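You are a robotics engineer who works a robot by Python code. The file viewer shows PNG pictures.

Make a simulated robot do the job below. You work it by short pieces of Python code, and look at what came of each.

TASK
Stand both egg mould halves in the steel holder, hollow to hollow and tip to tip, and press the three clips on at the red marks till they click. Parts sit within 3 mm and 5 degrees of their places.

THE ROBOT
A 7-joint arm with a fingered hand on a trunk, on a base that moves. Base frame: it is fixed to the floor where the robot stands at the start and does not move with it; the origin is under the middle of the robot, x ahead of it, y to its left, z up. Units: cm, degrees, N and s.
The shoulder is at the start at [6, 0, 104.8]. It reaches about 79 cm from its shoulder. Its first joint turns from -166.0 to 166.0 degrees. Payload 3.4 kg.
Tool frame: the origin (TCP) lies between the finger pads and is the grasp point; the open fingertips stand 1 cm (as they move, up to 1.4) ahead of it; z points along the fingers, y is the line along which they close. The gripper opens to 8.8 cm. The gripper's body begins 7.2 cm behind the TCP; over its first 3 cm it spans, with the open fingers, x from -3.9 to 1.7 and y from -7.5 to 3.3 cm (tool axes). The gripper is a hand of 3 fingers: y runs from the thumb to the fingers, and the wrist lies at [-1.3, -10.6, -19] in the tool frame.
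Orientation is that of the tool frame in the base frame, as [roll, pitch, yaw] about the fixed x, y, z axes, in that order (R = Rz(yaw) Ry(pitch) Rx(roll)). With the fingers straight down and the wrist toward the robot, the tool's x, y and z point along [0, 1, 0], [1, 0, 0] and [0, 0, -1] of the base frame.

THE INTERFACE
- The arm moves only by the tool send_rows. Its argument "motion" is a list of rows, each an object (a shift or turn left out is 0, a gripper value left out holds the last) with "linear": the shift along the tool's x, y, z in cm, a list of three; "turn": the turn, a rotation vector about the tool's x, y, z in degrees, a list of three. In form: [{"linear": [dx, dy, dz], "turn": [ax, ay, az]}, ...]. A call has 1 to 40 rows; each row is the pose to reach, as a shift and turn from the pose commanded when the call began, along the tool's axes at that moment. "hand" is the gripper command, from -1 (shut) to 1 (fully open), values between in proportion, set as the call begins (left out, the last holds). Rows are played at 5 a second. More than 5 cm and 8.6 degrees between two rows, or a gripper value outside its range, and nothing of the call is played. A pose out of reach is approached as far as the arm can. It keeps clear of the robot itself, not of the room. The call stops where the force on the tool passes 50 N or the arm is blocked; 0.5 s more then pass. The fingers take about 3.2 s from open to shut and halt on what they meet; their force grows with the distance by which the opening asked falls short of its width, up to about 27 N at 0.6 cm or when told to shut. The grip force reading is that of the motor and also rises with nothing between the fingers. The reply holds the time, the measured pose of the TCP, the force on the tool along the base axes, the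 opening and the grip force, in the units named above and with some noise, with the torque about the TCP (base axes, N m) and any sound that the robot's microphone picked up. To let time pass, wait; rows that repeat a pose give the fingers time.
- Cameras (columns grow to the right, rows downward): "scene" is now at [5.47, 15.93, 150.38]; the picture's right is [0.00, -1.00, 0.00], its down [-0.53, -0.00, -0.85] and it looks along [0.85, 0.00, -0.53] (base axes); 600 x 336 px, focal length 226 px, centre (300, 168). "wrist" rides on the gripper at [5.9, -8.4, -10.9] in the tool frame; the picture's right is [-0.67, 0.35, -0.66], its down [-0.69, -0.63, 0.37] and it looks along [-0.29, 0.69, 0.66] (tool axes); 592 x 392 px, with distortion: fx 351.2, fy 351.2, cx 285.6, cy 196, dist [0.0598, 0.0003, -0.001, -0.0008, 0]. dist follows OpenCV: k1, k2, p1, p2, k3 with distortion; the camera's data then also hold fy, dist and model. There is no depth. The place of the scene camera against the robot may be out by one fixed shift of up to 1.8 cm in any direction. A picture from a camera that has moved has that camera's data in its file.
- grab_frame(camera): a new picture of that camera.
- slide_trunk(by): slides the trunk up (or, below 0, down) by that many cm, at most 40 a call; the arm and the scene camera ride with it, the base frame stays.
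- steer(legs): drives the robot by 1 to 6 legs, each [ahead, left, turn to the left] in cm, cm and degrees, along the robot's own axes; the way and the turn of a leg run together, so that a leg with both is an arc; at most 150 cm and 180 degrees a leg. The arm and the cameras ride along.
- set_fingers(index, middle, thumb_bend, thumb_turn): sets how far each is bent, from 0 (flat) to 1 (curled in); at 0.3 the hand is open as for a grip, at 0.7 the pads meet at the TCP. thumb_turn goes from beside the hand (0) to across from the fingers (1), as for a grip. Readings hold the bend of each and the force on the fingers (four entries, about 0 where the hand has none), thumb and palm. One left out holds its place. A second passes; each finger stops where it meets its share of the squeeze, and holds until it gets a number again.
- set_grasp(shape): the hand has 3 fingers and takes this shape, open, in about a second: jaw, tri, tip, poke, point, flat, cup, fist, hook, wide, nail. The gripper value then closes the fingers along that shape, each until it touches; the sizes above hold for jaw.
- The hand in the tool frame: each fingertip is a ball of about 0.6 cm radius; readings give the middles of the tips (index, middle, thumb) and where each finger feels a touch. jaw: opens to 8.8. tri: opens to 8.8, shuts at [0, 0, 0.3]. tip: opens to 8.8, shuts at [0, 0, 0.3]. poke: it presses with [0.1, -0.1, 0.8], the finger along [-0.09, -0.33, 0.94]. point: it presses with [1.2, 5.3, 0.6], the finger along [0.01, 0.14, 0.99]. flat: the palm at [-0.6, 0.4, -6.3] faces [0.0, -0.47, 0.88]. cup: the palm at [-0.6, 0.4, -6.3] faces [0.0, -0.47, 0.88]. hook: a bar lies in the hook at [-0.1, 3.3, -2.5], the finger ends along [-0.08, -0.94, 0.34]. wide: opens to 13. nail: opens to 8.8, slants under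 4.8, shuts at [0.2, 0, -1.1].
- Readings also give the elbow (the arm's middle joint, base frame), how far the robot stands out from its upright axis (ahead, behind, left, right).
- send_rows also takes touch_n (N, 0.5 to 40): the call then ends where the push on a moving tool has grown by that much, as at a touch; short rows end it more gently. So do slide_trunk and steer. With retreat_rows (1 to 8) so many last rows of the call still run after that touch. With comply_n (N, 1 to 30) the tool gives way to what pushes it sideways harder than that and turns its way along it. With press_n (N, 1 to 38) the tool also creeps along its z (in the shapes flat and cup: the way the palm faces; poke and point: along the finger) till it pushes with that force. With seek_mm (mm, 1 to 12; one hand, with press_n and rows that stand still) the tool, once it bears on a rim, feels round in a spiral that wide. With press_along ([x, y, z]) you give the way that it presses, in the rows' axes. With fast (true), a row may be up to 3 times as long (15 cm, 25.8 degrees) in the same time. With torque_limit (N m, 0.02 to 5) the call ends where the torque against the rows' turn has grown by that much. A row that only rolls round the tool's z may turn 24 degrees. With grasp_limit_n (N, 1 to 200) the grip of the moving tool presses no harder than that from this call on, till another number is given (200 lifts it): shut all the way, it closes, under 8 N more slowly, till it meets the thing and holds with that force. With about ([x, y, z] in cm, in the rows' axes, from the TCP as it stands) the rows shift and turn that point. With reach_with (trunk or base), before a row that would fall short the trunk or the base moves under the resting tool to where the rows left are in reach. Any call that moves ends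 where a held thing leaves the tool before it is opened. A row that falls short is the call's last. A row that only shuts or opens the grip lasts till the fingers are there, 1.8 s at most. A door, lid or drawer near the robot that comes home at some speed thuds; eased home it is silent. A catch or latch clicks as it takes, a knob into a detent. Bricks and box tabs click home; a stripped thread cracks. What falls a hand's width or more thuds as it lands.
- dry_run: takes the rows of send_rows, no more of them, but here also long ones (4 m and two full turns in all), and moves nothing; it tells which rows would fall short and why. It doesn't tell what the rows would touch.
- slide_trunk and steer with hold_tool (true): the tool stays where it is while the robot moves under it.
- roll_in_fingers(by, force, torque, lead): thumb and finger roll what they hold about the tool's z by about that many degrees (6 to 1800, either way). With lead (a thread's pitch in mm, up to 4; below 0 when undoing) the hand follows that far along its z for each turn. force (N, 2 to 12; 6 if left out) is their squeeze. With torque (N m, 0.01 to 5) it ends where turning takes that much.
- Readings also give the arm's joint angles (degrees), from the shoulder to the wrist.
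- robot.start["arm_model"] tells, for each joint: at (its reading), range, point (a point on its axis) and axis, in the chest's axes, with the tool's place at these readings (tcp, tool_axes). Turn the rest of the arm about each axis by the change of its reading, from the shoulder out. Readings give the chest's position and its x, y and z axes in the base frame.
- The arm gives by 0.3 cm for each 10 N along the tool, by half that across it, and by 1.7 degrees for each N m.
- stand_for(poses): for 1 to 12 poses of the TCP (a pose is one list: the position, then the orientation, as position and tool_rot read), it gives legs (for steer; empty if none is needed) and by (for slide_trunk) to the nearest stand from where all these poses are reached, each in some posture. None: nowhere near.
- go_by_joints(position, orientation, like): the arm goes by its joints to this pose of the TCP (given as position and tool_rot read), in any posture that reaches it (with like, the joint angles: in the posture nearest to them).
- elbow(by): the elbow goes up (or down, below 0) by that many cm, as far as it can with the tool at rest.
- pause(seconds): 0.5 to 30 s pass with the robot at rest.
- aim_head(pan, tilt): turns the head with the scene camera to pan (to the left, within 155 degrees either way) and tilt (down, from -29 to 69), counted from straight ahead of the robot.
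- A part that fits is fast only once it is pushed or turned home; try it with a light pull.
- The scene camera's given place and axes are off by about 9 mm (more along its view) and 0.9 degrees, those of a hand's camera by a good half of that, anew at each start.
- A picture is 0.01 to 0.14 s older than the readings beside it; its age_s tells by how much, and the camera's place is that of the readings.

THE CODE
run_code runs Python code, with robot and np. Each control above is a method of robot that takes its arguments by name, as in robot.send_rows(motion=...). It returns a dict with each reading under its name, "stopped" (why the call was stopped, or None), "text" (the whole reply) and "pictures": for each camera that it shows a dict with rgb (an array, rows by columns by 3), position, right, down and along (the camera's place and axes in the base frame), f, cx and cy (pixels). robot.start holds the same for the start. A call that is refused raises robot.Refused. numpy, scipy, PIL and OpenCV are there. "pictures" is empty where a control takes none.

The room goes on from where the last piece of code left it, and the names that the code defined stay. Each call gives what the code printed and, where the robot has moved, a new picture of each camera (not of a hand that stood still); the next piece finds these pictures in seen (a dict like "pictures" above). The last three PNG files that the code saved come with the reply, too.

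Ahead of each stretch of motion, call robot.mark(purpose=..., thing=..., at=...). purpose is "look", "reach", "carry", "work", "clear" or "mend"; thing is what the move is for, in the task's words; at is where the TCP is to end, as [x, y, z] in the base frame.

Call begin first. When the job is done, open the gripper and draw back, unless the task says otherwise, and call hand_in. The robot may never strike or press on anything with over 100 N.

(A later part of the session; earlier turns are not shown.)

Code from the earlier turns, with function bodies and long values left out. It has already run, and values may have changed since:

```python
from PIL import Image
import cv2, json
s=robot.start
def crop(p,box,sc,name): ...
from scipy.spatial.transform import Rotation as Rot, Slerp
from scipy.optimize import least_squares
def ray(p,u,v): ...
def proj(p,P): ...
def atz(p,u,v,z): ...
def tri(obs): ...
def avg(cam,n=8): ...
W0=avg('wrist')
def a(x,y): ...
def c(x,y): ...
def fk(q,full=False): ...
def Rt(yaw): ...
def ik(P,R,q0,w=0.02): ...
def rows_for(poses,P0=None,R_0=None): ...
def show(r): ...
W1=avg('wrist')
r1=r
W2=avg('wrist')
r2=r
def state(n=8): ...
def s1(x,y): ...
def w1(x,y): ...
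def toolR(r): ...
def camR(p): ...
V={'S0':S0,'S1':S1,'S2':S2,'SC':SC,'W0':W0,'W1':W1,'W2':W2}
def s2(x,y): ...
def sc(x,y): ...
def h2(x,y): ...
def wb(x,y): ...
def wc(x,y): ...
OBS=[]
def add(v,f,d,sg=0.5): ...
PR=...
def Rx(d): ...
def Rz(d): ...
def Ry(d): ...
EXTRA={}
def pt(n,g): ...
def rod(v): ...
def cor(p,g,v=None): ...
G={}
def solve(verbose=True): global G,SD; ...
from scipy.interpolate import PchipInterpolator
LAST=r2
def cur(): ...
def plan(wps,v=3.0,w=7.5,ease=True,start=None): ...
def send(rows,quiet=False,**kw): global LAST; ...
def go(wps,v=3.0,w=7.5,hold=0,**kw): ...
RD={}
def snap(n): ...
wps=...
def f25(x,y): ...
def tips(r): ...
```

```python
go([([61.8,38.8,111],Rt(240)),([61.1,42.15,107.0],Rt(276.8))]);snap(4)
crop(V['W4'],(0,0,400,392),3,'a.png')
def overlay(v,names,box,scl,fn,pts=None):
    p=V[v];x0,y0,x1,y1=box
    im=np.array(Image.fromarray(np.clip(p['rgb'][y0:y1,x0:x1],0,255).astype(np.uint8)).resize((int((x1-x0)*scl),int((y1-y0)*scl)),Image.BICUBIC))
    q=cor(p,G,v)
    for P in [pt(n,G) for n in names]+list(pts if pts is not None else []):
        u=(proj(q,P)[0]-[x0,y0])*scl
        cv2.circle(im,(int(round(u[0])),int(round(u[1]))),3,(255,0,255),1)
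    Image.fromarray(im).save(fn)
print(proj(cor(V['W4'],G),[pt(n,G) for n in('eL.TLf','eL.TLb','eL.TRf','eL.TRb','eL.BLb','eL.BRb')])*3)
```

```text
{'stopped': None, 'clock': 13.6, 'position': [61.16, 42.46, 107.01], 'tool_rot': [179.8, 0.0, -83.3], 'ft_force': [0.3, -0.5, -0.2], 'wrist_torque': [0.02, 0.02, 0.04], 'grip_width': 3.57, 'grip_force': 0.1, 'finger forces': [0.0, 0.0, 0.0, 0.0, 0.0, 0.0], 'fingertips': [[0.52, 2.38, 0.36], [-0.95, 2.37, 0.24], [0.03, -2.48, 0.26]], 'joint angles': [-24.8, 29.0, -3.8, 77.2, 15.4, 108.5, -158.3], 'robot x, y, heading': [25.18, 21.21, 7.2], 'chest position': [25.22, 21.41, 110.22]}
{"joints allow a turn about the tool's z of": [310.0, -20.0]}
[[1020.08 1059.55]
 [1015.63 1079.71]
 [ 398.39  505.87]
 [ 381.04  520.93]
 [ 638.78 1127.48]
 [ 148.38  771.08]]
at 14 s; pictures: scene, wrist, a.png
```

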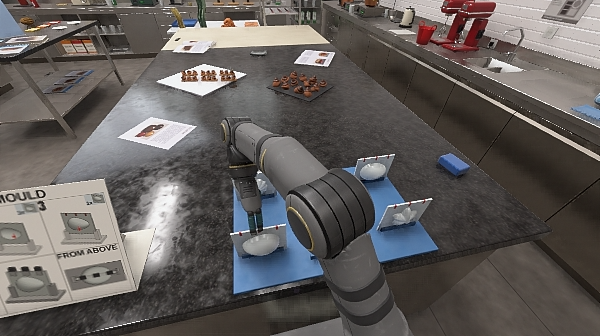

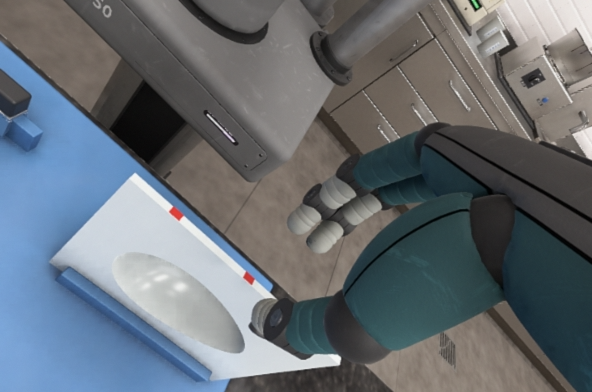

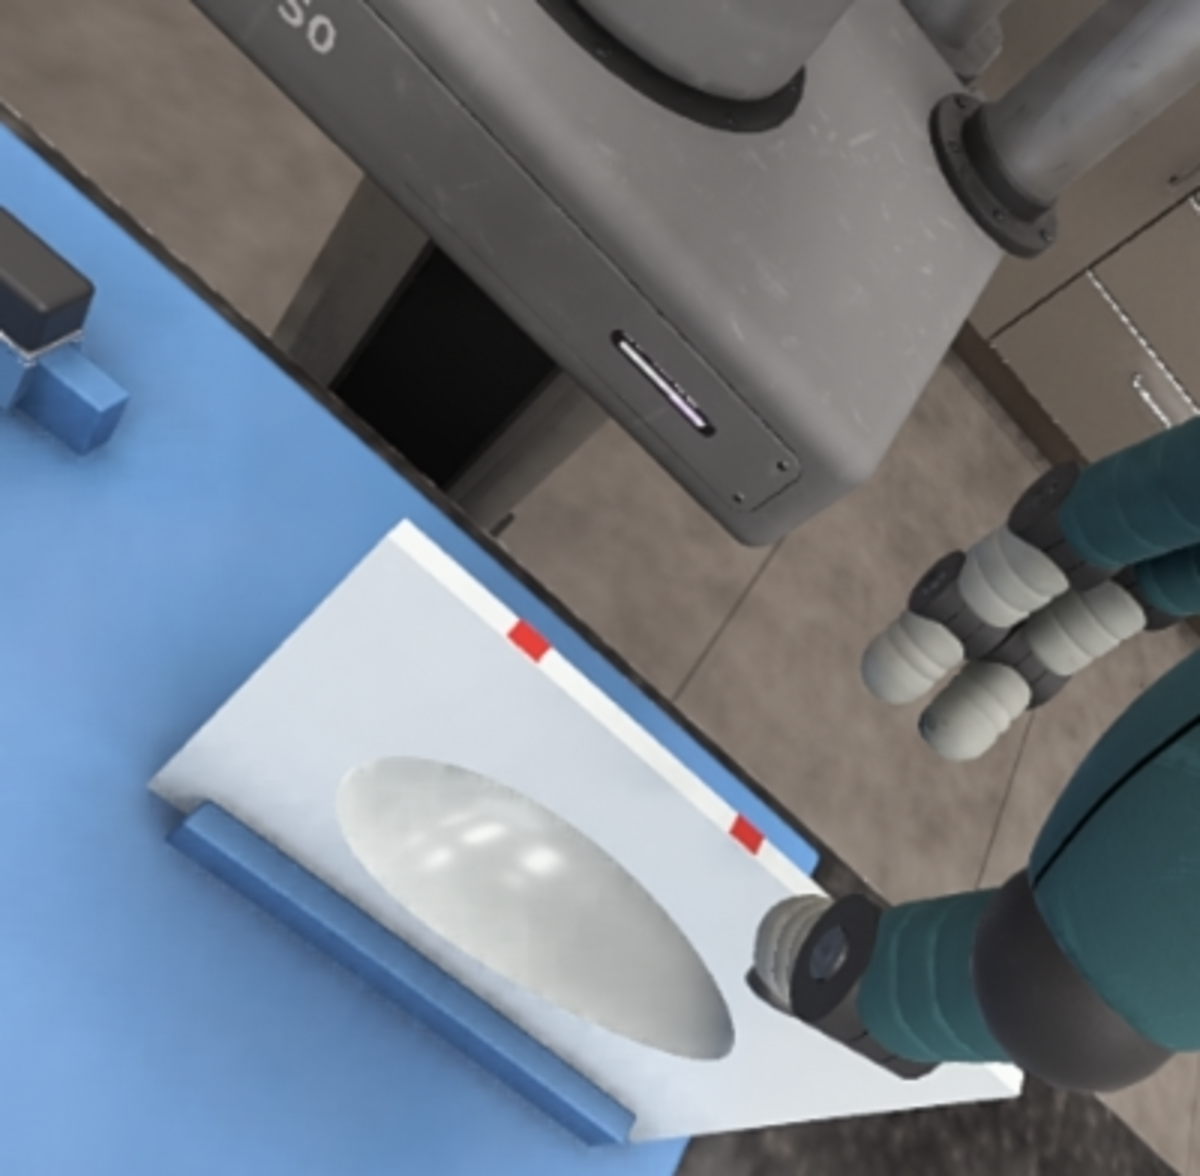

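```python
PR['mk']=(4.6,.5)
def markpt(o,k): return lambda g: np.array([g[o+'.x'],g[o+'.y'],g['zm']])+Rz(g[o+'.a'])@Ry(g[o+'.l'])@np.array([0,k*g['mk'],g['H']])
for o in('eL','eR','sh','st'):
    for k,n in((1,'mL'),(0,'mC'),(-1,'mR')): EXTRA[o+'.'+n]=markpt(o,k)
add('W4',c,{'eL.TRf':(406,518),'eL.TRb':(388,535),'eL.BRb':(148,785),'eL.BLb':(630,1142),'eL.TLb':(1019,1095),'eL.TLf':(1023,1074),'eL.mC':(747,834),'eL.mR':(529,640),'m.FL':(820,856)},.4)
add('W3',lambda x,y:(110+x/5,130+y/5),{'eL.mL':(802,166),'eL.mC':(684,310),'eL.mR':(534,494)},.35)
TP=tips(RD[4])
for i in range(3): EXTRA['tip%d'%i]=(lambda i:(lambda g:TP[i]))(i)
add('W4',c,{'tip0':(898,668),'tip1':(956,724)},1.5)
solve()
print(pt('eL.mC',G),proj(cor(V['W4'],G,'W4'),TP)*3)
q=cor(V['W4'],G,'W4')
def onplane(q,u,v,P,n):
    o,d=ray(q,u,v);return o+d*((np.array(P)-o)@n)/(d@n)
Rl=Rz(G['eL.a'])@Ry(G['eL.l']);Pb=np.array([G['eL.x'],G['eL.y'],G['zm']])
for xy in[(340,790),(400,757),(500,785),(560,820),(620,868),(700,965),(733,1050),(640,1048),(540,1000),(460,945),(380,875)]:
    print(Rl.T@(onplane(q,*c(*xy),pt('eL.TLb',G),Rl[:,0])-Pb))
crop(V['W4'],(0,60,70,160),12,'a.png')
crop(W0,(0,0,120,105),10,'b.png')
```

```text
rms 0.77 bad [('S0', 'eL.BL', [0.3, 1.2]), ('S0', 'eL.BR', [0.4, 1.1]), ('W4', 'eL.BLb', [1.5, 0.1]), ('W4', 'tip1', [1.4, 1.1])]
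zm=91.50(0.13), W=13.97(0.06), H=12.46(0.07), T=0.39(0.02), m.x=54.32(0.08), m.y=19.95(0.08), m.a=6.48(0.22), m.w=29.72(0.11), h.x=74.18(0.10), h.y=22.15(0.07), h.a=6.60(0.23), h.z=92.48(0.14), h.l=9.43(0.04), h.d=4.44(0.03), h.o=8.24(0.04), h.i=6.16(0.03), h.w=7.36(0.04), h.p=1.30(0.01), h.t=5.41(0.04), h.c=5.37(0.05), h.k=0.76(0.03), h.s=0.44(0.02), h.sz=4.87(0.05), cz=95.52(0.16), eL.x=61.51(0.06), eL.y=42.30(0.05), eL.a=6.53(0.24), eL.l=-1.80(0.12), eR.x=87.39(0.20), eR.y=1.94(0.15), eR.a=6.17(0.75), eR.l=-1.56(0.36), sh.x=82.48(0.14), sh.y=44.77(0.12), sh.a=7.42(0.70), sh.l=-2.23(0.30), st.x=66.56(0.14), st.y=-0.43(0.13), st.a=6.65(0.42), st.l=-1.60(0.39), c1.x=58.67(0.13), c1.y=26.41(0.09), c2.x=59.32(0.14), c2.y=20.49(0.10), c3.x=60.15(0.13), c3.y=14.50(0.10), St0=0.18(0.25), Sr0=-0.13(0.17), Sf0=-0.07(0.27), Wt0=-0.53(0.07), Wr0=0.30(0.17), St1=-0.40(0.48), Sr1=1.07(0.23), Sf1=0.33(0.29), Wt1=-0.17(0.07), Wr1=0.20(0.12), St2=0.03(0.34), Sr2=-0.06(0.15), Sf2=0.04(0.54), Wt2=-0.10(0.09), Wr2=-0.00(0.15), b.x=-0.04(0.14), b.y=-0.07(0.15), b.a=0.00(0.08), mk=4.60(0.03)
[ 61.12  42.26 103.95] [[895.06 668.51]
 [960.08 727.4 ]
 [802.01 954.88]]
[ 0.19 -4.5   5.24]
[ 0.19 -4.35  7.67]
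[ 0.19 -2.96  9.09]
[ 0.19 -1.85  9.47]
[ 0.19 -0.49  9.53]
[0.19 2.13 8.72]
[0.19 4.51 6.97]
[0.19 3.87 4.37]
[0.19 1.78 3.18]
[ 0.19 -0.31  2.93]
[ 0.19 -2.61  3.3 ]
at 14 s; pictures: a.png, b.png
```

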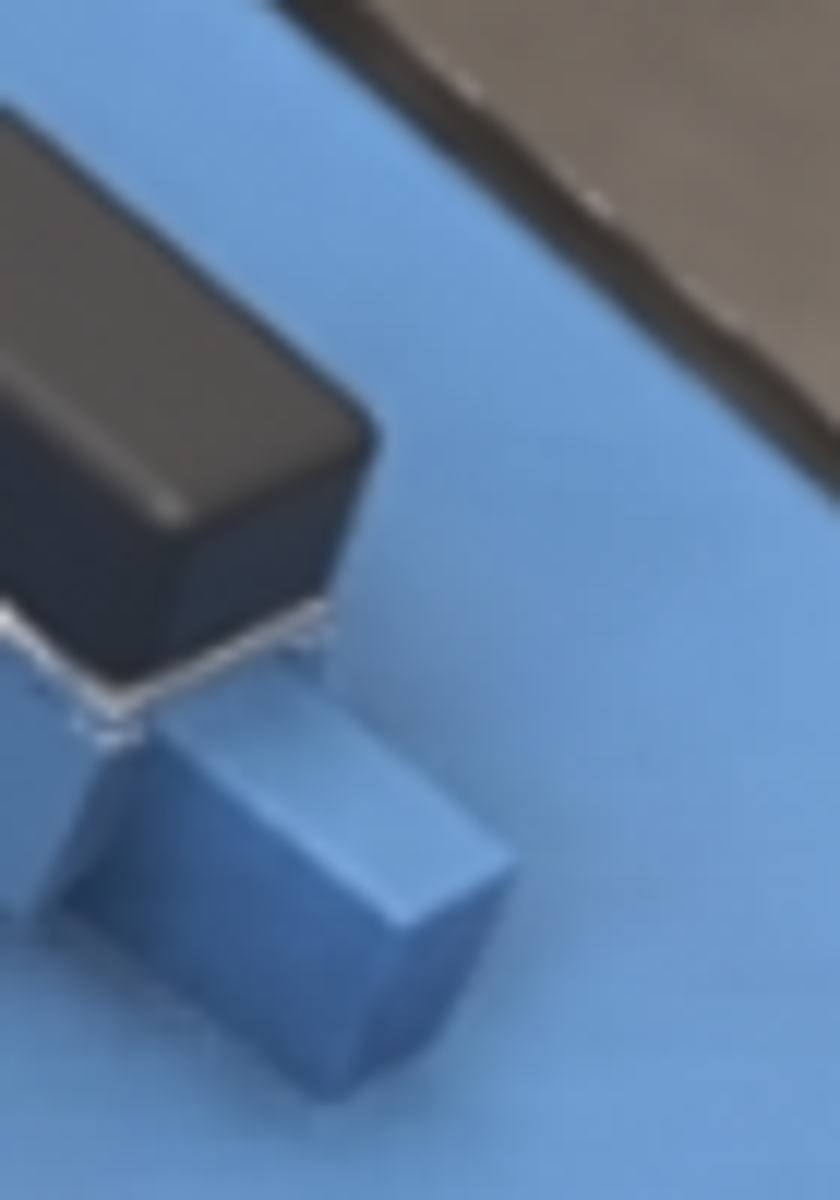

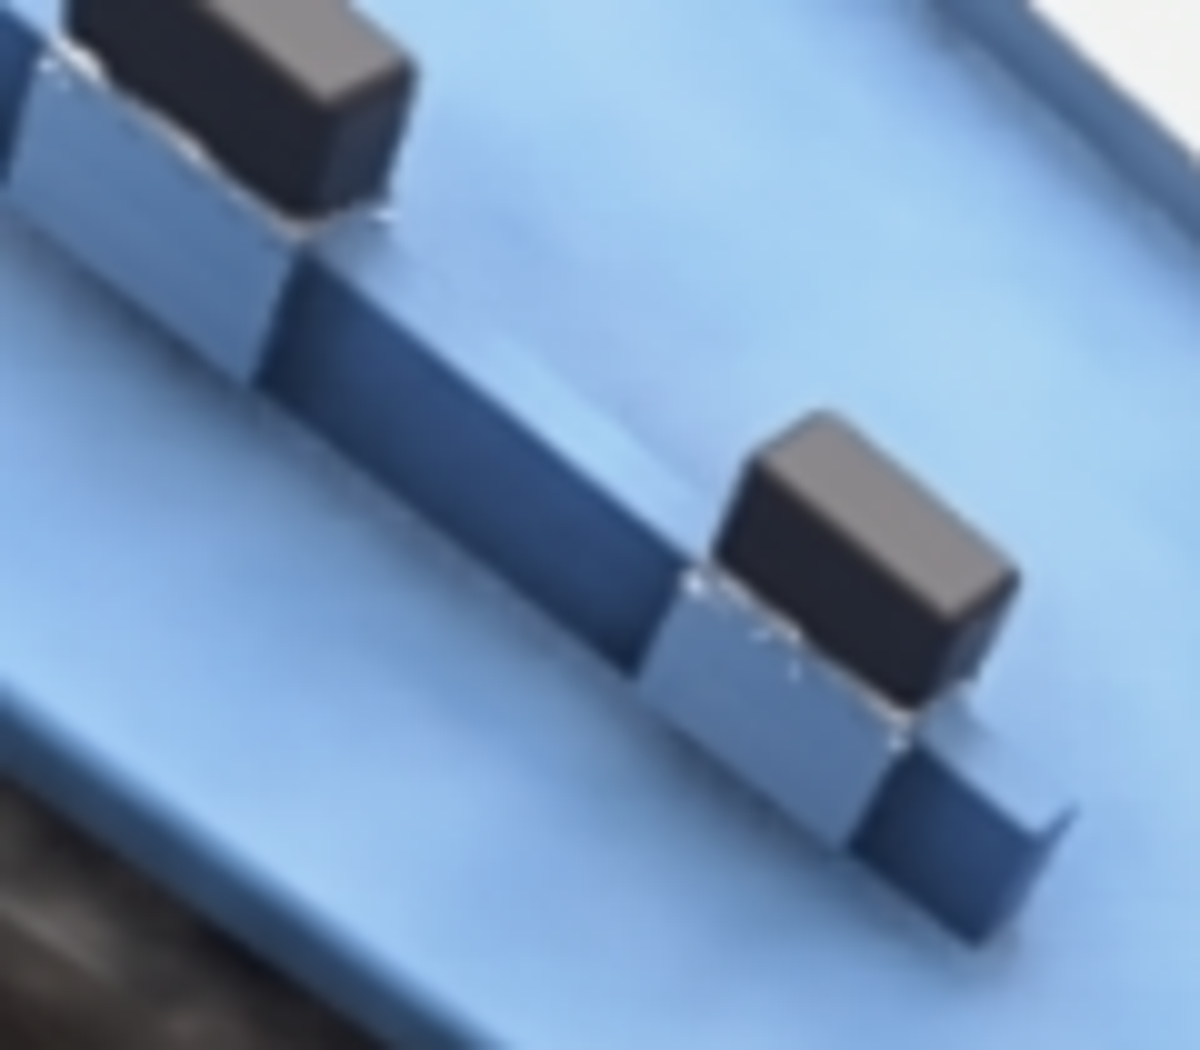

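```python
go([([61.17,42.27,102.85],Rt(276.6))],v=1.5)
STILL={'linear':[0,0,0],'turn':[0,0,0]}
send([STILL],hand=-1,grasp_limit_n=20);snap(5)
print(LAST['text'])
crop(V['W5'],(0,0,400,392),3,'a.png')
```

```text
{'stopped': None, 'clock': 14.9, 'position': [61.24, 42.25, 102.87], 'tool_rot': [179.8, 0.0, -83.4], 'ft_force': [-0.7, 0.3, 1.1], 'wrist_torque': [-0.01, -0.02, 0.01], 'grip_width': 3.57, 'grip_force': 0.0, 'finger forces': [0.0, 0.0, 0.1, 0.0, 0.0, 0.0], 'fingertips': [[0.52, 2.38, 0.36], [-0.95, 2.37, 0.24], [0.03, -2.48, 0.26]], 'joint angles': [-26.2, 31.0, -5.8, 82.1, 15.7, 102.1, -160.8], 'robot x, y, heading': [25.18, 21.21, 7.2], 'chest position': [25.22, 21.41, 110.2]}
{"joints allow a turn about the tool's z of": [140.0, -50.0]}
{'stopped': None, 'clock': 17.3, 'position': [61.23, 42.25, 102.87], 'tool_rot': [179.8, 0.0, -83.4], 'ft_force': [0.0, -0.4, 0.4], 'wrist_torque': [0.0, 0.0, 0.02], 'grip_width': 0.0, 'grip_force': 19.6, 'finger forces': [13.7, 4.9, 0.0, 0.0, 18.3, 0.0], 'fingertips': [[0.4, 0.32, 0.47], [-0.89, 0.35, 0.17], [-0.09, -0.82, 0.18]], 'joint angles': [-26.2, 31.0, -5.8, 82.1, 15.8, 102.1, -160.8], 'robot x, y, heading': [25.18, 21.21, 7.2], 'chest position': [25.22, 21.41, 110.2]}
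{'mean force': [-0.22, 0.11, 0.26], 'touch': [[0.53, 0.04, 0.44], [-0.94, 0.04, 0.21], [0.03, -0.47, 0.25]], "joints allow a turn about the tool's z of": [140.0, -50.0]}
clock: 17.3
position: [61.23, 42.25, 102.87]
tool_rot: [179.8, 0.0, -83.4]
ft_force: [0.0, -0.4, 0.4]
mean force: [-0.22, 0.11, 0.26]
wrist_torque: [0.0, 0.0, 0.02]
grip_width: 0.0
grip_force: 19.6
shape: jaw
bend: [0.7, 0.71, 0.69, 1.0]
finger forces: [13.7, 4.9, 0.0, 0.0, 18.3, 0.0]
fingertips: [[0.4, 0.32, 0.47], [-0.89, 0.35, 0.17], [-0.09, -0.82, 0.18]]
touch: [[0.53, 0.04, 0.44], [-0.94, 0.04, 0.21], [0.03, -0.47, 0.25]]
joint angles: [-26.2, 31.0, -5.8, 82.1, 15.8, 102.1, -160.8]
elbow: [45.06, 31.06, 130.74]
joints allow a turn about the tool's z of: [140.0, -50.0]
trunk travel left (down, up): [-57.6, 1.4]
robot x, y, heading: [25.18, 21.21, 7.2]
stands out: [54.5, 27.6, 27.7, 26.2]
chest position: [25.22, 21.41, 110.2]
chest axes: [[0.9923, 0.1235, 0.0002], [-0.1235, 0.9923, -0.0009], [-0.0003, 0.0009, 1.0]]
head pan, tilt: [-11.9, 42.0]
at 17 s; pictures: scene, wrist, a.png
```

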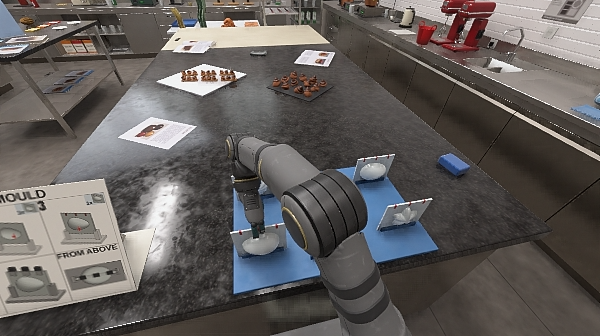

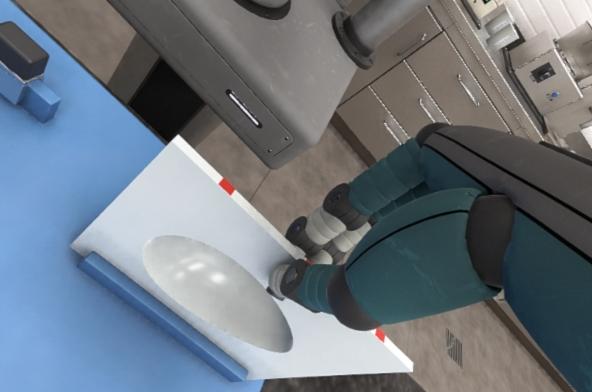

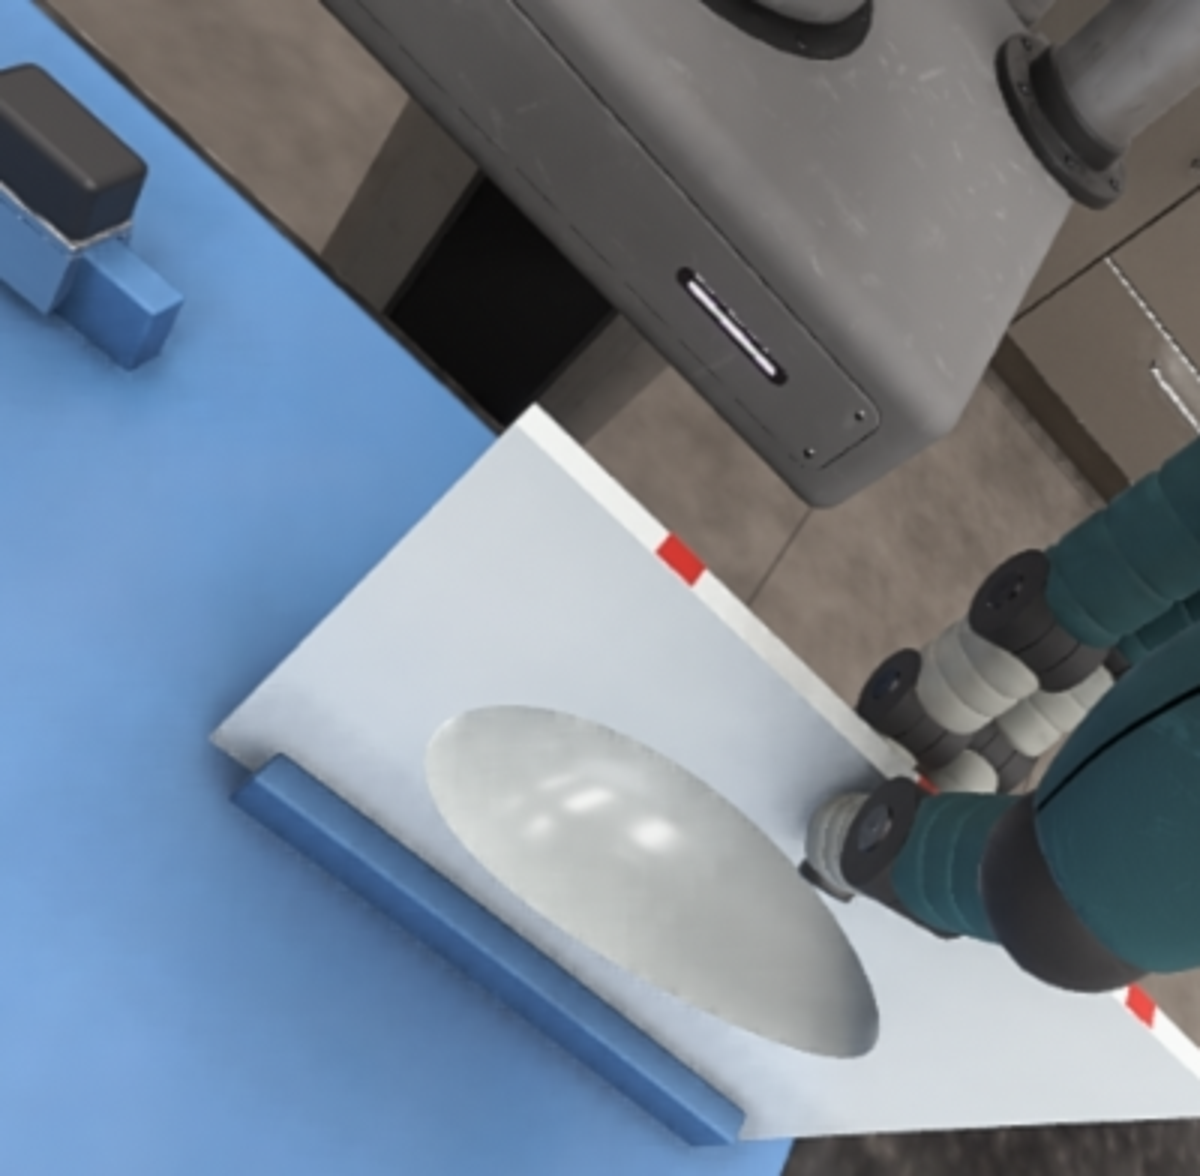

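```python
robot.mark(purpose='carry',thing='left egg mould half to the steel holder',at=[74.5,22.2,103.9])
go([([61.23,42.25,107.0],Rt(276.6))],v=1.2);snap(6)
crop(V['W6'],(40,110,440,392),3.5,'a.png')
```

```text
{'stopped': None, 'clock': 18.9, 'position': [61.09, 42.22, 107.0], 'tool_rot': [-179.5, -0.2, -83.4], 'ft_force': [0.2, -0.1, -0.5], 'wrist_torque': [-0.02, 0.02, 0.03], 'grip_width': 0.0, 'grip_force': 19.9, 'finger forces': [13.4, 6.6, 0.0, 0.0, 19.9, 0.1], 'fingertips': [[0.61, 0.2, 0.47], [-1.01, 0.48, 0.29], [-0.15, -0.66, 0.21]], 'joint angles': [-25.9, 28.1, -5.3, 78.4, 15.5, 107.9, -158.8], 'robot x, y, heading': [25.18, 21.21, 7.2], 'chest position': [25.23, 21.41, 110.2]}
{'touch': [[0.48, -0.16, 0.28], [-1.08, 0.13, 0.17], [0.04, -0.48, 0.27]], "joints allow a turn about the tool's z of": [220.0, -20.0]}
at 19 s; pictures: scene, wrist, a.png
```

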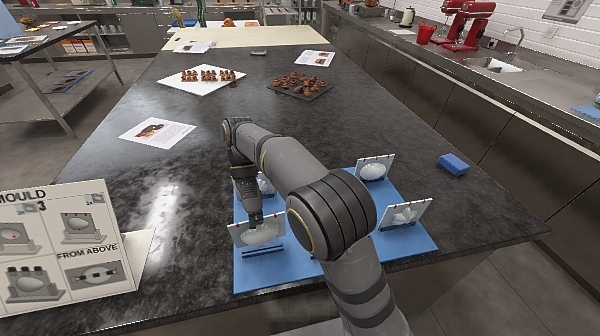

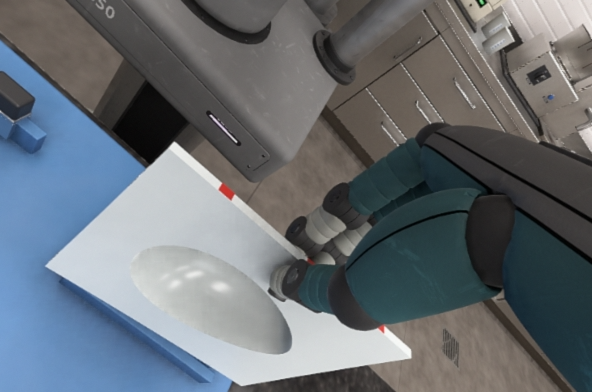

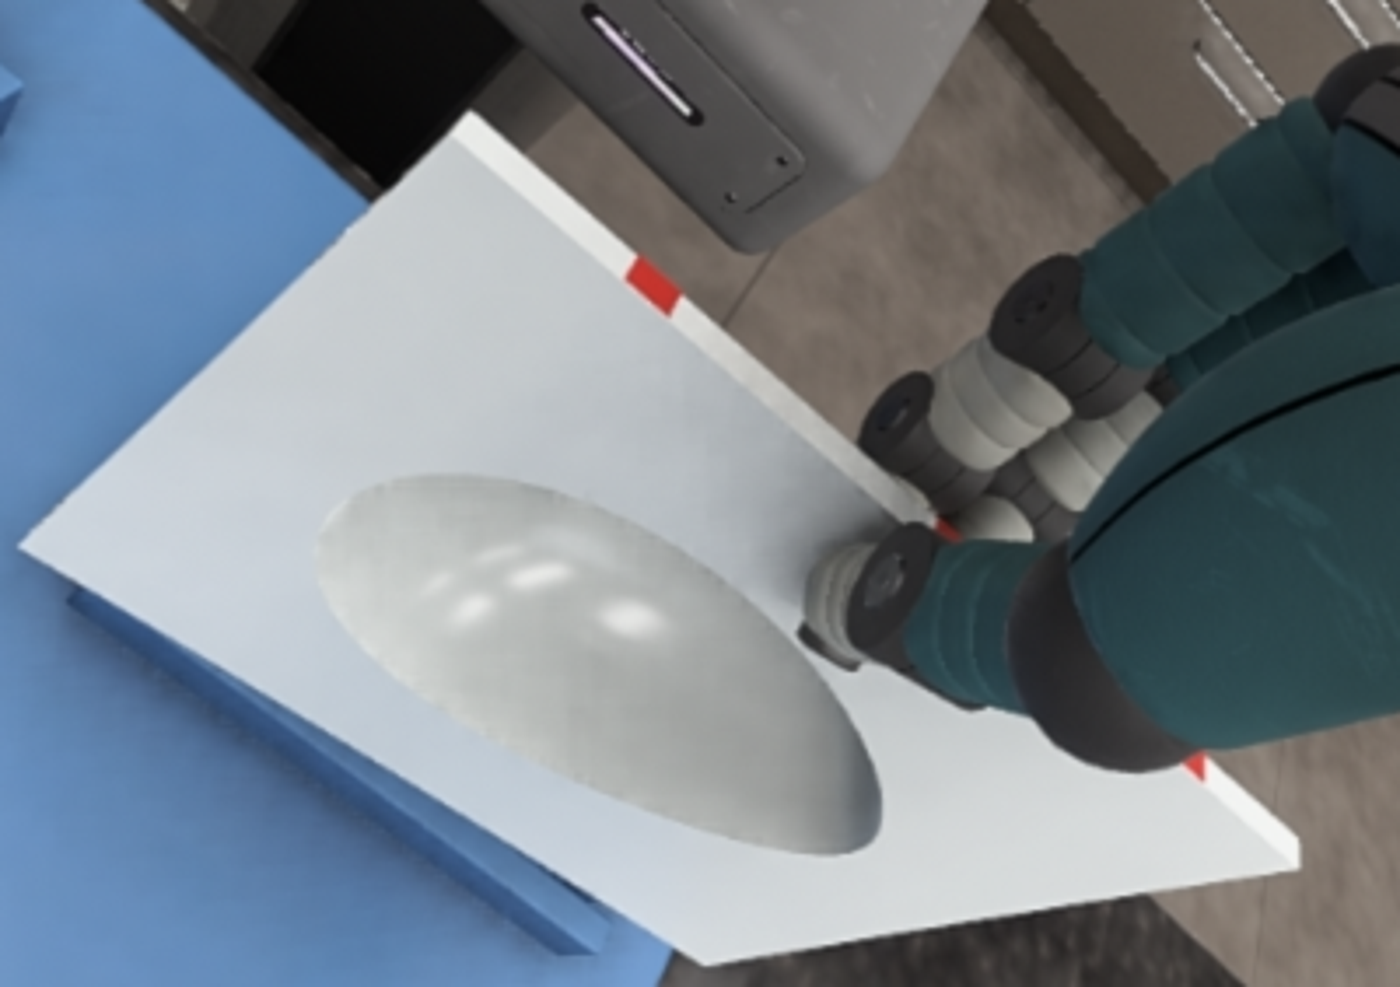

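```python
# nominal hand-eye, averaged over readings
HE=[(toolR(r_).T@(W['position']-r_['position']),toolR(r_).T@camR(W)) for r_,W in [(s,W0),(r1,W1),(r2,W2)]+[(RD[n],V['W%d'%n]) for n in (3,4,5,6)]]
print(np.array([h[0] for h in HE]))
HEt=np.median([h[0] for h in HE],0);HER=Rot.from_matrix([h[1] for h in HE]).mean().as_matrix()
print(np.array([np.degrees(Rot.from_matrix(h[1]@HER.T).as_rotvec()) for h in HE]))
pw=LAST['pictures'].get('wrist')
if pw: print('same reply',toolR(LAST).T@(pw['position']-LAST['position']),np.degrees(Rot.from_matrix(toolR(LAST).T@camR(pw)@HER.T).as_rotvec()))
def toolcam(p):
    q=dict(p);q['position']=HEt;q['right'],q['down'],q['along']=HER.T;return cor(q,G)
def ploc(k):
    if k[0]=='m': return np.array([0,{'L':1,'C':0,'R':-1}[k[1]]*G['mk'],G['H']])
    return np.array([{'f':-1,'b':1,'m':0}[k[2]]*G['T']/2,G['W']/2*(1 if k[1]=='L' else -1),G['H'] if k[0]=='T' else 0])
def pnp(q,L,U,P,R):
    L=np.array(L);U=np.array(U)
    f=lambda x:(proj(q,L@(rod(x[3:])@R).T+P+x[:3])-U).ravel()
    o=least_squares(f,np.zeros(6));print('res',o.fun.round(1))
    return P+o.x[:3],rod(o.x[3:])@R
f6=lambda x,y:(40+x/3.5,110+y/3.5)
d={'TRf':(471,109),'TRb':(450,133),'BRb':(17,546),'BLb':(705,967),'TLb':(1301,868),'TLf':(1299,838),'mR':(654,285)}
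Rn=Rt(270).T
Pp,Rp=pnp(toolcam(V['W6']),[ploc(k) for k in d],[f6(*v) for v in d.values()],np.array([0,0,11.4]),Rn)
print(Pp,np.degrees(Rot.from_matrix(Rp@Rn.T).as_rotvec()),Pp+Rp@ploc('mC'))
print('tips in plate frame',(np.array(LAST['fingertips'])-Pp)@Rp,(np.array(LAST['touch'])-Pp)@Rp)
```

```text
[[  6.    -8.39 -10.9 ]
 [  5.82  -8.24 -10.83]
 [  5.85  -8.39 -10.9 ]
 [  5.92  -8.33 -10.83]
 [  6.01  -8.52 -10.89]
 [  5.87  -8.35 -11.03]
 [  6.    -8.48 -11.  ]]
[[-0.06 -0.06  0.02]
 [-0.06  0.13 -0.03]
 [ 0.01  0.14  0.03]
 [ 0.01 -0.18 -0.08]
 [ 0.02  0.    0.08]
 [ 0.07  0.05  0.03]
 [ 0.01 -0.07 -0.05]]
res [-0.1  0.1  0.4 -0.4  0.   0.1 -0.  -0.1 -0.1 -0.1  0.1  0.1 -0.4  0.3]
[-0.01 -1.3  11.27] [ 5.3   1.02 -4.75] [-0.19 -0.14 -1.14]
tips in plate frame [[-0.55 -0.73 10.88]
 [-0.68  0.9  11.11]
 [ 0.39 -0.05 11.07]] [[-0.17 -0.63 11.04]
 [-0.32  0.94 11.2 ]
 [ 0.19 -0.22 11.03]]
at 19 s; pictures: none, as the robot has not moved
```

```python
def fuse(n):
    W=V['W%s'%n];r_=RD[n]
    if W.get('fused'): return
    R1=toolR(r_);R=Rot.from_matrix([R1@HER,camR(W)]).mean().as_matrix()
    W['position']=.3*W['position']+.7*(np.array(r_['position'])+R@HER.T@HEt);W['right'],W['down'],W['along']=R.T;W['fused']=True
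RD[0]=s;RD[1]=r1;RD[2]=r2
HEt=np.array([5.92,-8.39,-10.91])
for n in range(7): fuse(n)
def snap(n):
    V['W%s'%n]=avg('wrist',6);V['S%s'%n]=avg('scene',6);RD[n]=LAST;fuse(n)
solve(False)
Pp,Rp=pnp(toolcam(V['W6']),[ploc(k) for k in d],[f6(*v) for v in d.values()],Pp,Rp)
def Hf(x,y,z): return np.array([G['h.x'],G['h.y'],G['h.z']])+Rz(G['h.a'])@np.array([x,y,z],float)
def toH(P): return (np.array(P)-[G['h.x'],G['h.y'],G['h.z']])@Rz(G['h.a'])
def tool_for(P,R):
    RT=R@Rp.T;return P-RT@Pp,RT
tg=tool_for(Hf(0,0,6.4),Rz(G['h.a']+180));print(tg[0],Rot.from_matrix(tg[1]).as_euler('xyz',degrees=True))
wps=[([63,38,110.5],Rt(240)),([68.5,29.5,112.5],Rt(170)),(tg[0]+[-.8,.8,1.3],Rz(12)@tg[1]),tg]
print(robot.dry_run(motion=rows_for(wps,*cur()))['text'])
go(wps,w=7);snap(7)
crop(V['W7'],(0,110,440,392),3.3,'a.png')
crop(V['S7'],(260,140,390,240),9,'b.png')
```

```text
rms 0.78 bad [('S0', 'eL.BL', [0.3, 1.2]), ('S0', 'eL.BR', [0.5, 1.1]), ('W4', 'eL.BLb', [1.5, 0.1]), ('W4', 'tip1', [1.6, 1.7])]
res [-0.1  0.1  0.4 -0.4  0.   0.1 -0.  -0.2 -0.  -0.1  0.1  0.1 -0.4  0.3]
[ 74.37  22.34 110.22] [174.69   0.79  91.82]
every row is in reach
fingertips at the last pose, as now bent (base frame): [[74.7, 22.8, 109.7], [75.0, 21.3, 109.8], [73.8, 22.1, 109.8]]
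{'stopped': None, 'clock': 25.2, 'position': [74.62, 22.22, 110.13], 'tool_rot': [175.0, 0.4, 91.8], 'ft_force': [0.3, -0.7, -0.3], 'wrist_torque': [0.0, -0.01, 0.03], 'grip_width': 0.0, 'grip_force': 20.5, 'finger forces': [13.5, 5.8, 0.0, 0.0, 19.4, 0.0], 'fingertips': [[0.53, 0.31, 0.37], [-0.99, 0.37, 0.23], [0.01, -0.71, 0.33]], 'joint angles': [-1.9, -5.1, -11.2, 116.9, 4.0, 26.1, -7.6], 'robot x, y, heading': [25.18, 21.21, 7.2], 'chest position': [25.2, 21.36, 110.2]}
{'touch': [[0.53, 0.0, 0.36], [-1.0, 0.02, 0.16], [-0.02, -0.49, 0.27]], "joints allow a turn about the tool's z of": [0.0, 0.0]}
at 25 s; pictures: scene, wrist, a.png, b.png
```

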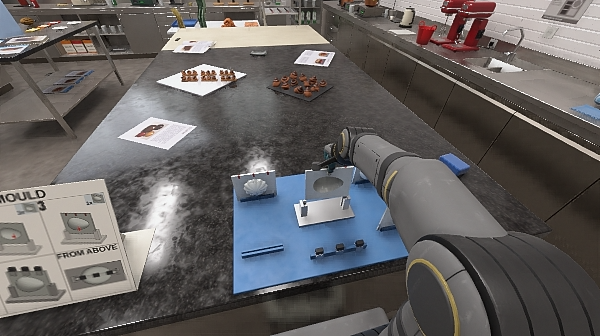

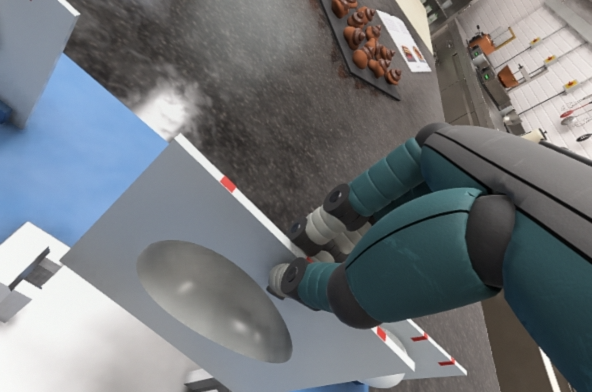

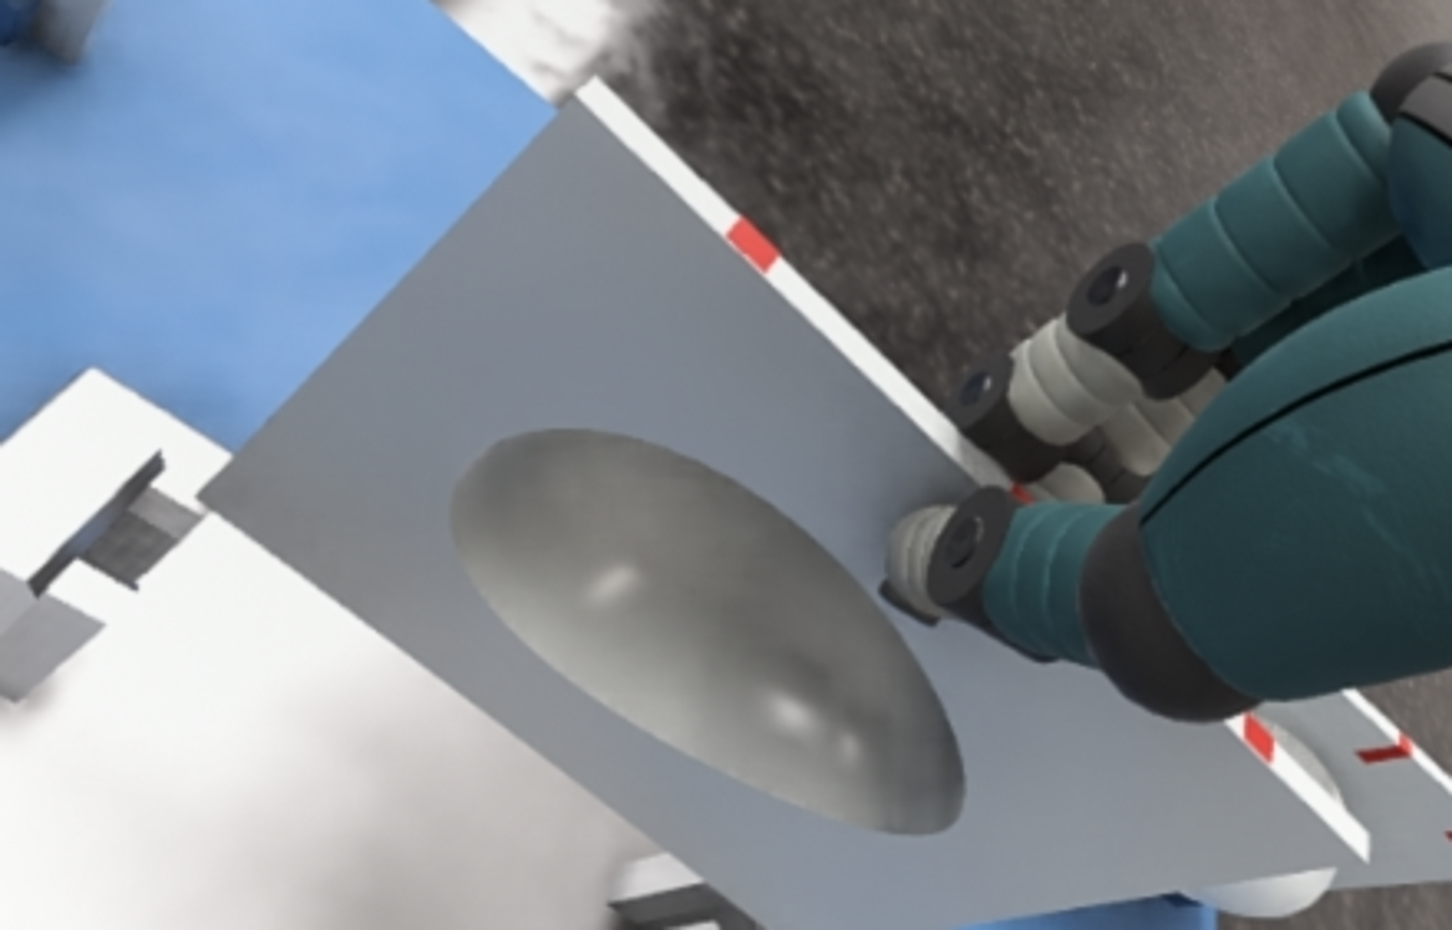

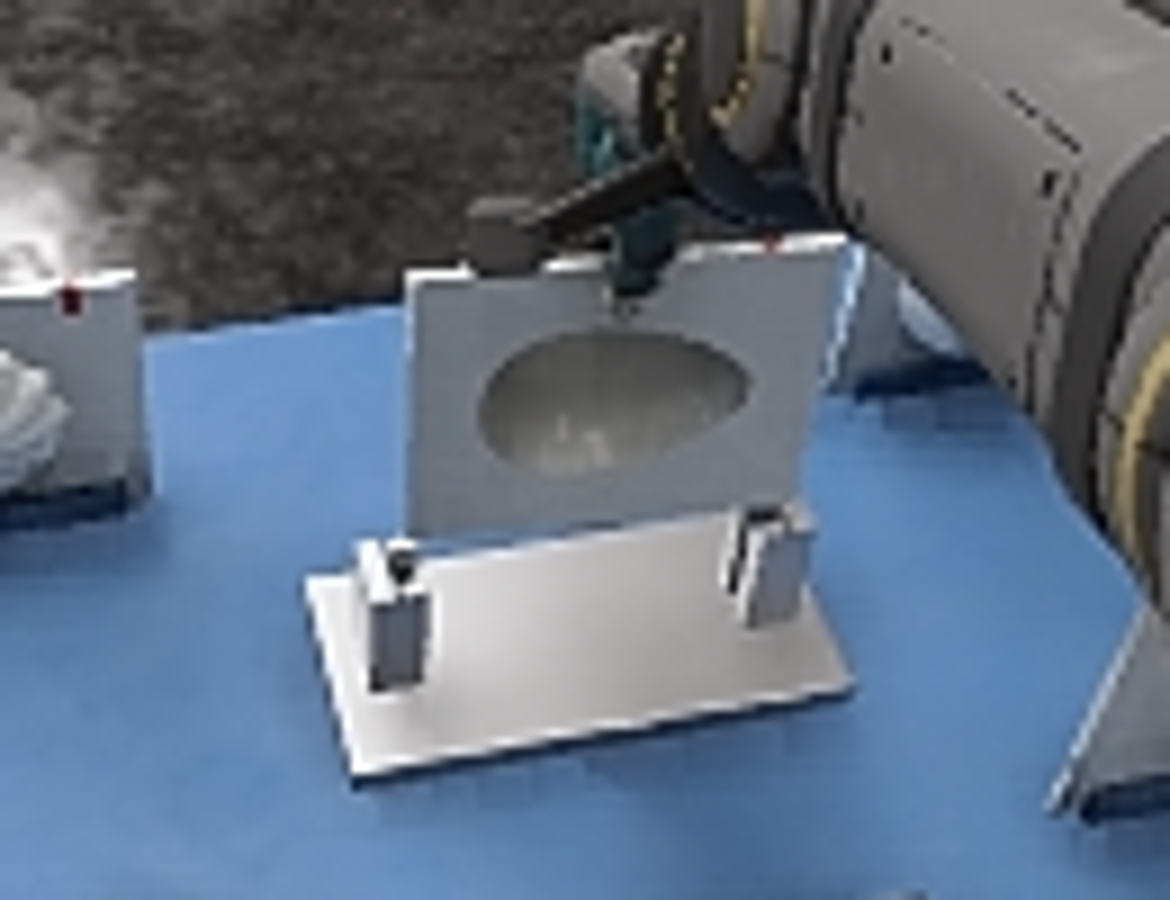

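```python
import time
f7=lambda x,y:(x/3.3,110+y/3.3)
add('W7',f7,{'h.BL':(92,366),'h.LwBt':(161,450),'h.LwFt':(28,582),'h.LiFc':(106,625),'h.LiFb':(17,703),'h.RiBsb':(610,903),'eR.mC':(1409,745)},.4)
add('W7',lambda x,y:(x,y),{'eR.TR':(467,373.5)},.8)
solve(False)
d={'TRf':(596,75),'TRb':(575,94),'BRb':(197,497),'TLb':(1369,863),'TLf':(1369,834),'mR':(753,246),'mL':(1259,738)}
Pp,Rp=pnp(toolcam(V['W7']),[ploc(k) for k in d],[f7(*v) for v in d.values()],Pp,Rp)
print(Pp,np.degrees(Rot.from_matrix(Rp@Rn.T).as_rotvec()),Pp+Rp@ploc('mC'))
def toolpose(v):
    q=cor(V[v],G,v);t=toolcam(V[v]);R=camR(q)@camR(t).T;return q['position']-R@t['position'],R
def report(v):
    P,R=toolpose(v)
    for k in('BRm','BLm','TRm','TLm'): print(k,toH(P+R@(Pp+Rp@ploc(k))))
report('W7')
from scipy.ndimage import map_coordinates,gaussian_filter
def edgepts(p,q,segs,rng=3,n=25):
    # segs: list of (A,B,t0,t1) in q's frame; returns found edge pixels per segment
    im=gaussian_filter(p['rgb'].astype(float),(.6,.6,0));out=[]
    for A,B,t0,t1 in segs:
        t=np.linspace(t0,t1,n)[:,None];X=A+(B-A)*t
        U=proj(q,X);D=proj(q,X+(B-A)*1e-3)-U;D/=np.linalg.norm(D,axis=1)[:,None];N=np.c_[-D[:,1],D[:,0]]
        ss=np.arange(-rng,rng+.01,.1);res=[]
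        for u,nn,ti in zip(U,N,t[:,0]):
            if not(rng+1<u[0]<im.shape[1]-rng-1 and rng+1<u[1]<im.shape[0]-rng-1): continue
            xy=u+ss[:,None]*nn-.5
            f=lambda o:np.array([map_coordinates(im[...,k],[(xy+o*nn)[:,1],(xy+o*nn)[:,0]],order=1) for k in range(3)])
            g=np.linalg.norm(f(.6)-f(-.6),axis=0);i=g.argmax()
            if 0<i<len(ss)-1 and g[i]>4: res.append((ti,u+ss[i]*nn,nn))
        out.append(res)
    return out
def edgefit(p,q,segs,P,R,rngs=(3,1.5)):
    for rng in rngs:
        E=edgepts(p,q,[(P+R@A,P+R@B,t0,t1) for A,B,t0,t1 in segs],rng)
        L=np.array([A+(B-A)*e[0] for (A,B,_,_),es in zip(segs,E) for e in es]);U=np.array([e[1] for es in E for e in es]);N=np.array([e[2] for es in E for e in es])
        o=least_squares(lambda x:((proj(q,L@(rod(x[3:])@R).T+P+x[:3])-U)*N).sum(1),np.zeros(6),loss='soft_l1',f_scale=.3)
        P=P+o.x[:3];R=rod(o.x[3:])@R
    return P,R,float(np.sqrt(np.mean(o.fun**2)))
SEG1=[(ploc('TRb'),ploc('BRb'),.05,.95),(ploc('BRb'),ploc('BLb'),.03,.75),(ploc('TLb'),ploc('BLb'),.06,.75),(ploc('TRb'),ploc('TLb'),.01,.4),(ploc('TRf'),ploc('TLf'),.01,.4),(ploc('TRb'),ploc('TLb'),.87,.99)]
for i in range(5):
    p=robot.grab_frame(camera='wrist')['pictures']['wrist']
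    P_,R_,e=edgefit(p,toolcam(p),SEG1,Pp,Rp);print(P_,np.degrees(Rot.from_matrix(R_@Rn.T).as_rotvec()),round(e,2))
    time.sleep(.1)
```

```text
rms 0.79 bad [('S0', 'eL.BL', [0.3, 1.2]), ('S0', 'eL.BR', [0.4, 1.1]), ('W2', 'h.FR', [1.2, -0.1]), ('W4', 'eL.BLb', [1.4, 0.1]), ('W4', 'tip1', [1.7, 1.9])]
res [-0.   0.5  0.3 -0.2 -0.1 -0.1  0.1 -0.4  0.1 -0.  -0.4 -0.3  0.   0.5]
[-0.3  -1.23 11.39] [ 5.27 -1.03  0.81] [-0.08 -0.09 -1.01]
BRm [0.91 6.47 6.  ]
BLm [-0.48 -7.4   6.33]
TRm [ 0.99  6.76 18.45]
TLm [-0.4  -7.11 18.78]
[-0.28 -1.27 11.39] [ 5.36 -0.93  0.88] 0.32
[-0.28 -1.27 11.39] [ 5.35 -0.92  0.87] 0.32
[-0.27 -1.27 11.39] [ 5.36 -0.91  0.86] 0.32
[-0.27 -1.27 11.39] [ 5.36 -0.92  0.87] 0.33
[-0.27 -1.27 11.39] [ 5.36 -0.92  0.87] 0.32
at 25 s; pictures: none, as the robot has not moved
```

```python
Pp,Rp=P_,R_
def measure(n,segs,rngs=(5,3,1.5)):
    global Pp,Rp
    p=V['W%s'%n];Pp,Rp,e=edgefit(p,toolcam(p),segs,Pp,Rp,rngs)
    print('in hand',Pp,np.degrees(Rot.from_matrix(Rp@Rn.T).as_rotvec()),'rms',round(e,2));report('W%s'%n)
go([tool_for(Hf(0,0,5.85),Rz(G['h.a']+180))],v=.5,w=2);snap(8)
measure(8,SEG1)
crop(V['W8'],(0,110,440,392),3.3,'a.png')
crop(V['S8'],(260,140,390,240),9,'b.png')
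```

```text
{'stopped': None, 'clock': 26.8, 'position': [74.13, 22.26, 109.56], 'tool_rot': [174.6, -0.9, 97.9], 'ft_force': [0.6, -0.1, -0.2], 'wrist_torque': [-0.02, 0.01, -0.01], 'grip_width': 0.0, 'grip_force': 19.8, 'finger forces': [13.8, 6.9, 0.0, 0.0, 20.7, 0.0], 'fingertips': [[0.53, 0.31, 0.37], [-1.1, 0.4, 0.2], [0.01, -0.71, 0.33]], 'joint angles': [-3.9, -5.1, -15.8, 117.9, 18.3, 26.7, -26.2], 'robot x, y, heading': [25.18, 21.21, 7.2], 'chest position': [25.2, 21.36, 110.2]}
{'touch': [[0.54, -0.03, 0.32], [-1.11, 0.01, 0.08], [0.02, -0.46, 0.35]], "joints allow a turn about the tool's z of": [0.0, -140.0]}
in hand [-0.27 -1.33 11.39] [ 5.51 -0.68  1.34] rms 0.32
BRm [-0.14  6.9   5.7 ]
BLm [-0.21 -7.04  5.64]
TRm [-0.12  6.84 18.16]
TLm [-0.19 -7.1  18.09]
at 27 s; pictures: scene, wrist, a.png, b.png
```

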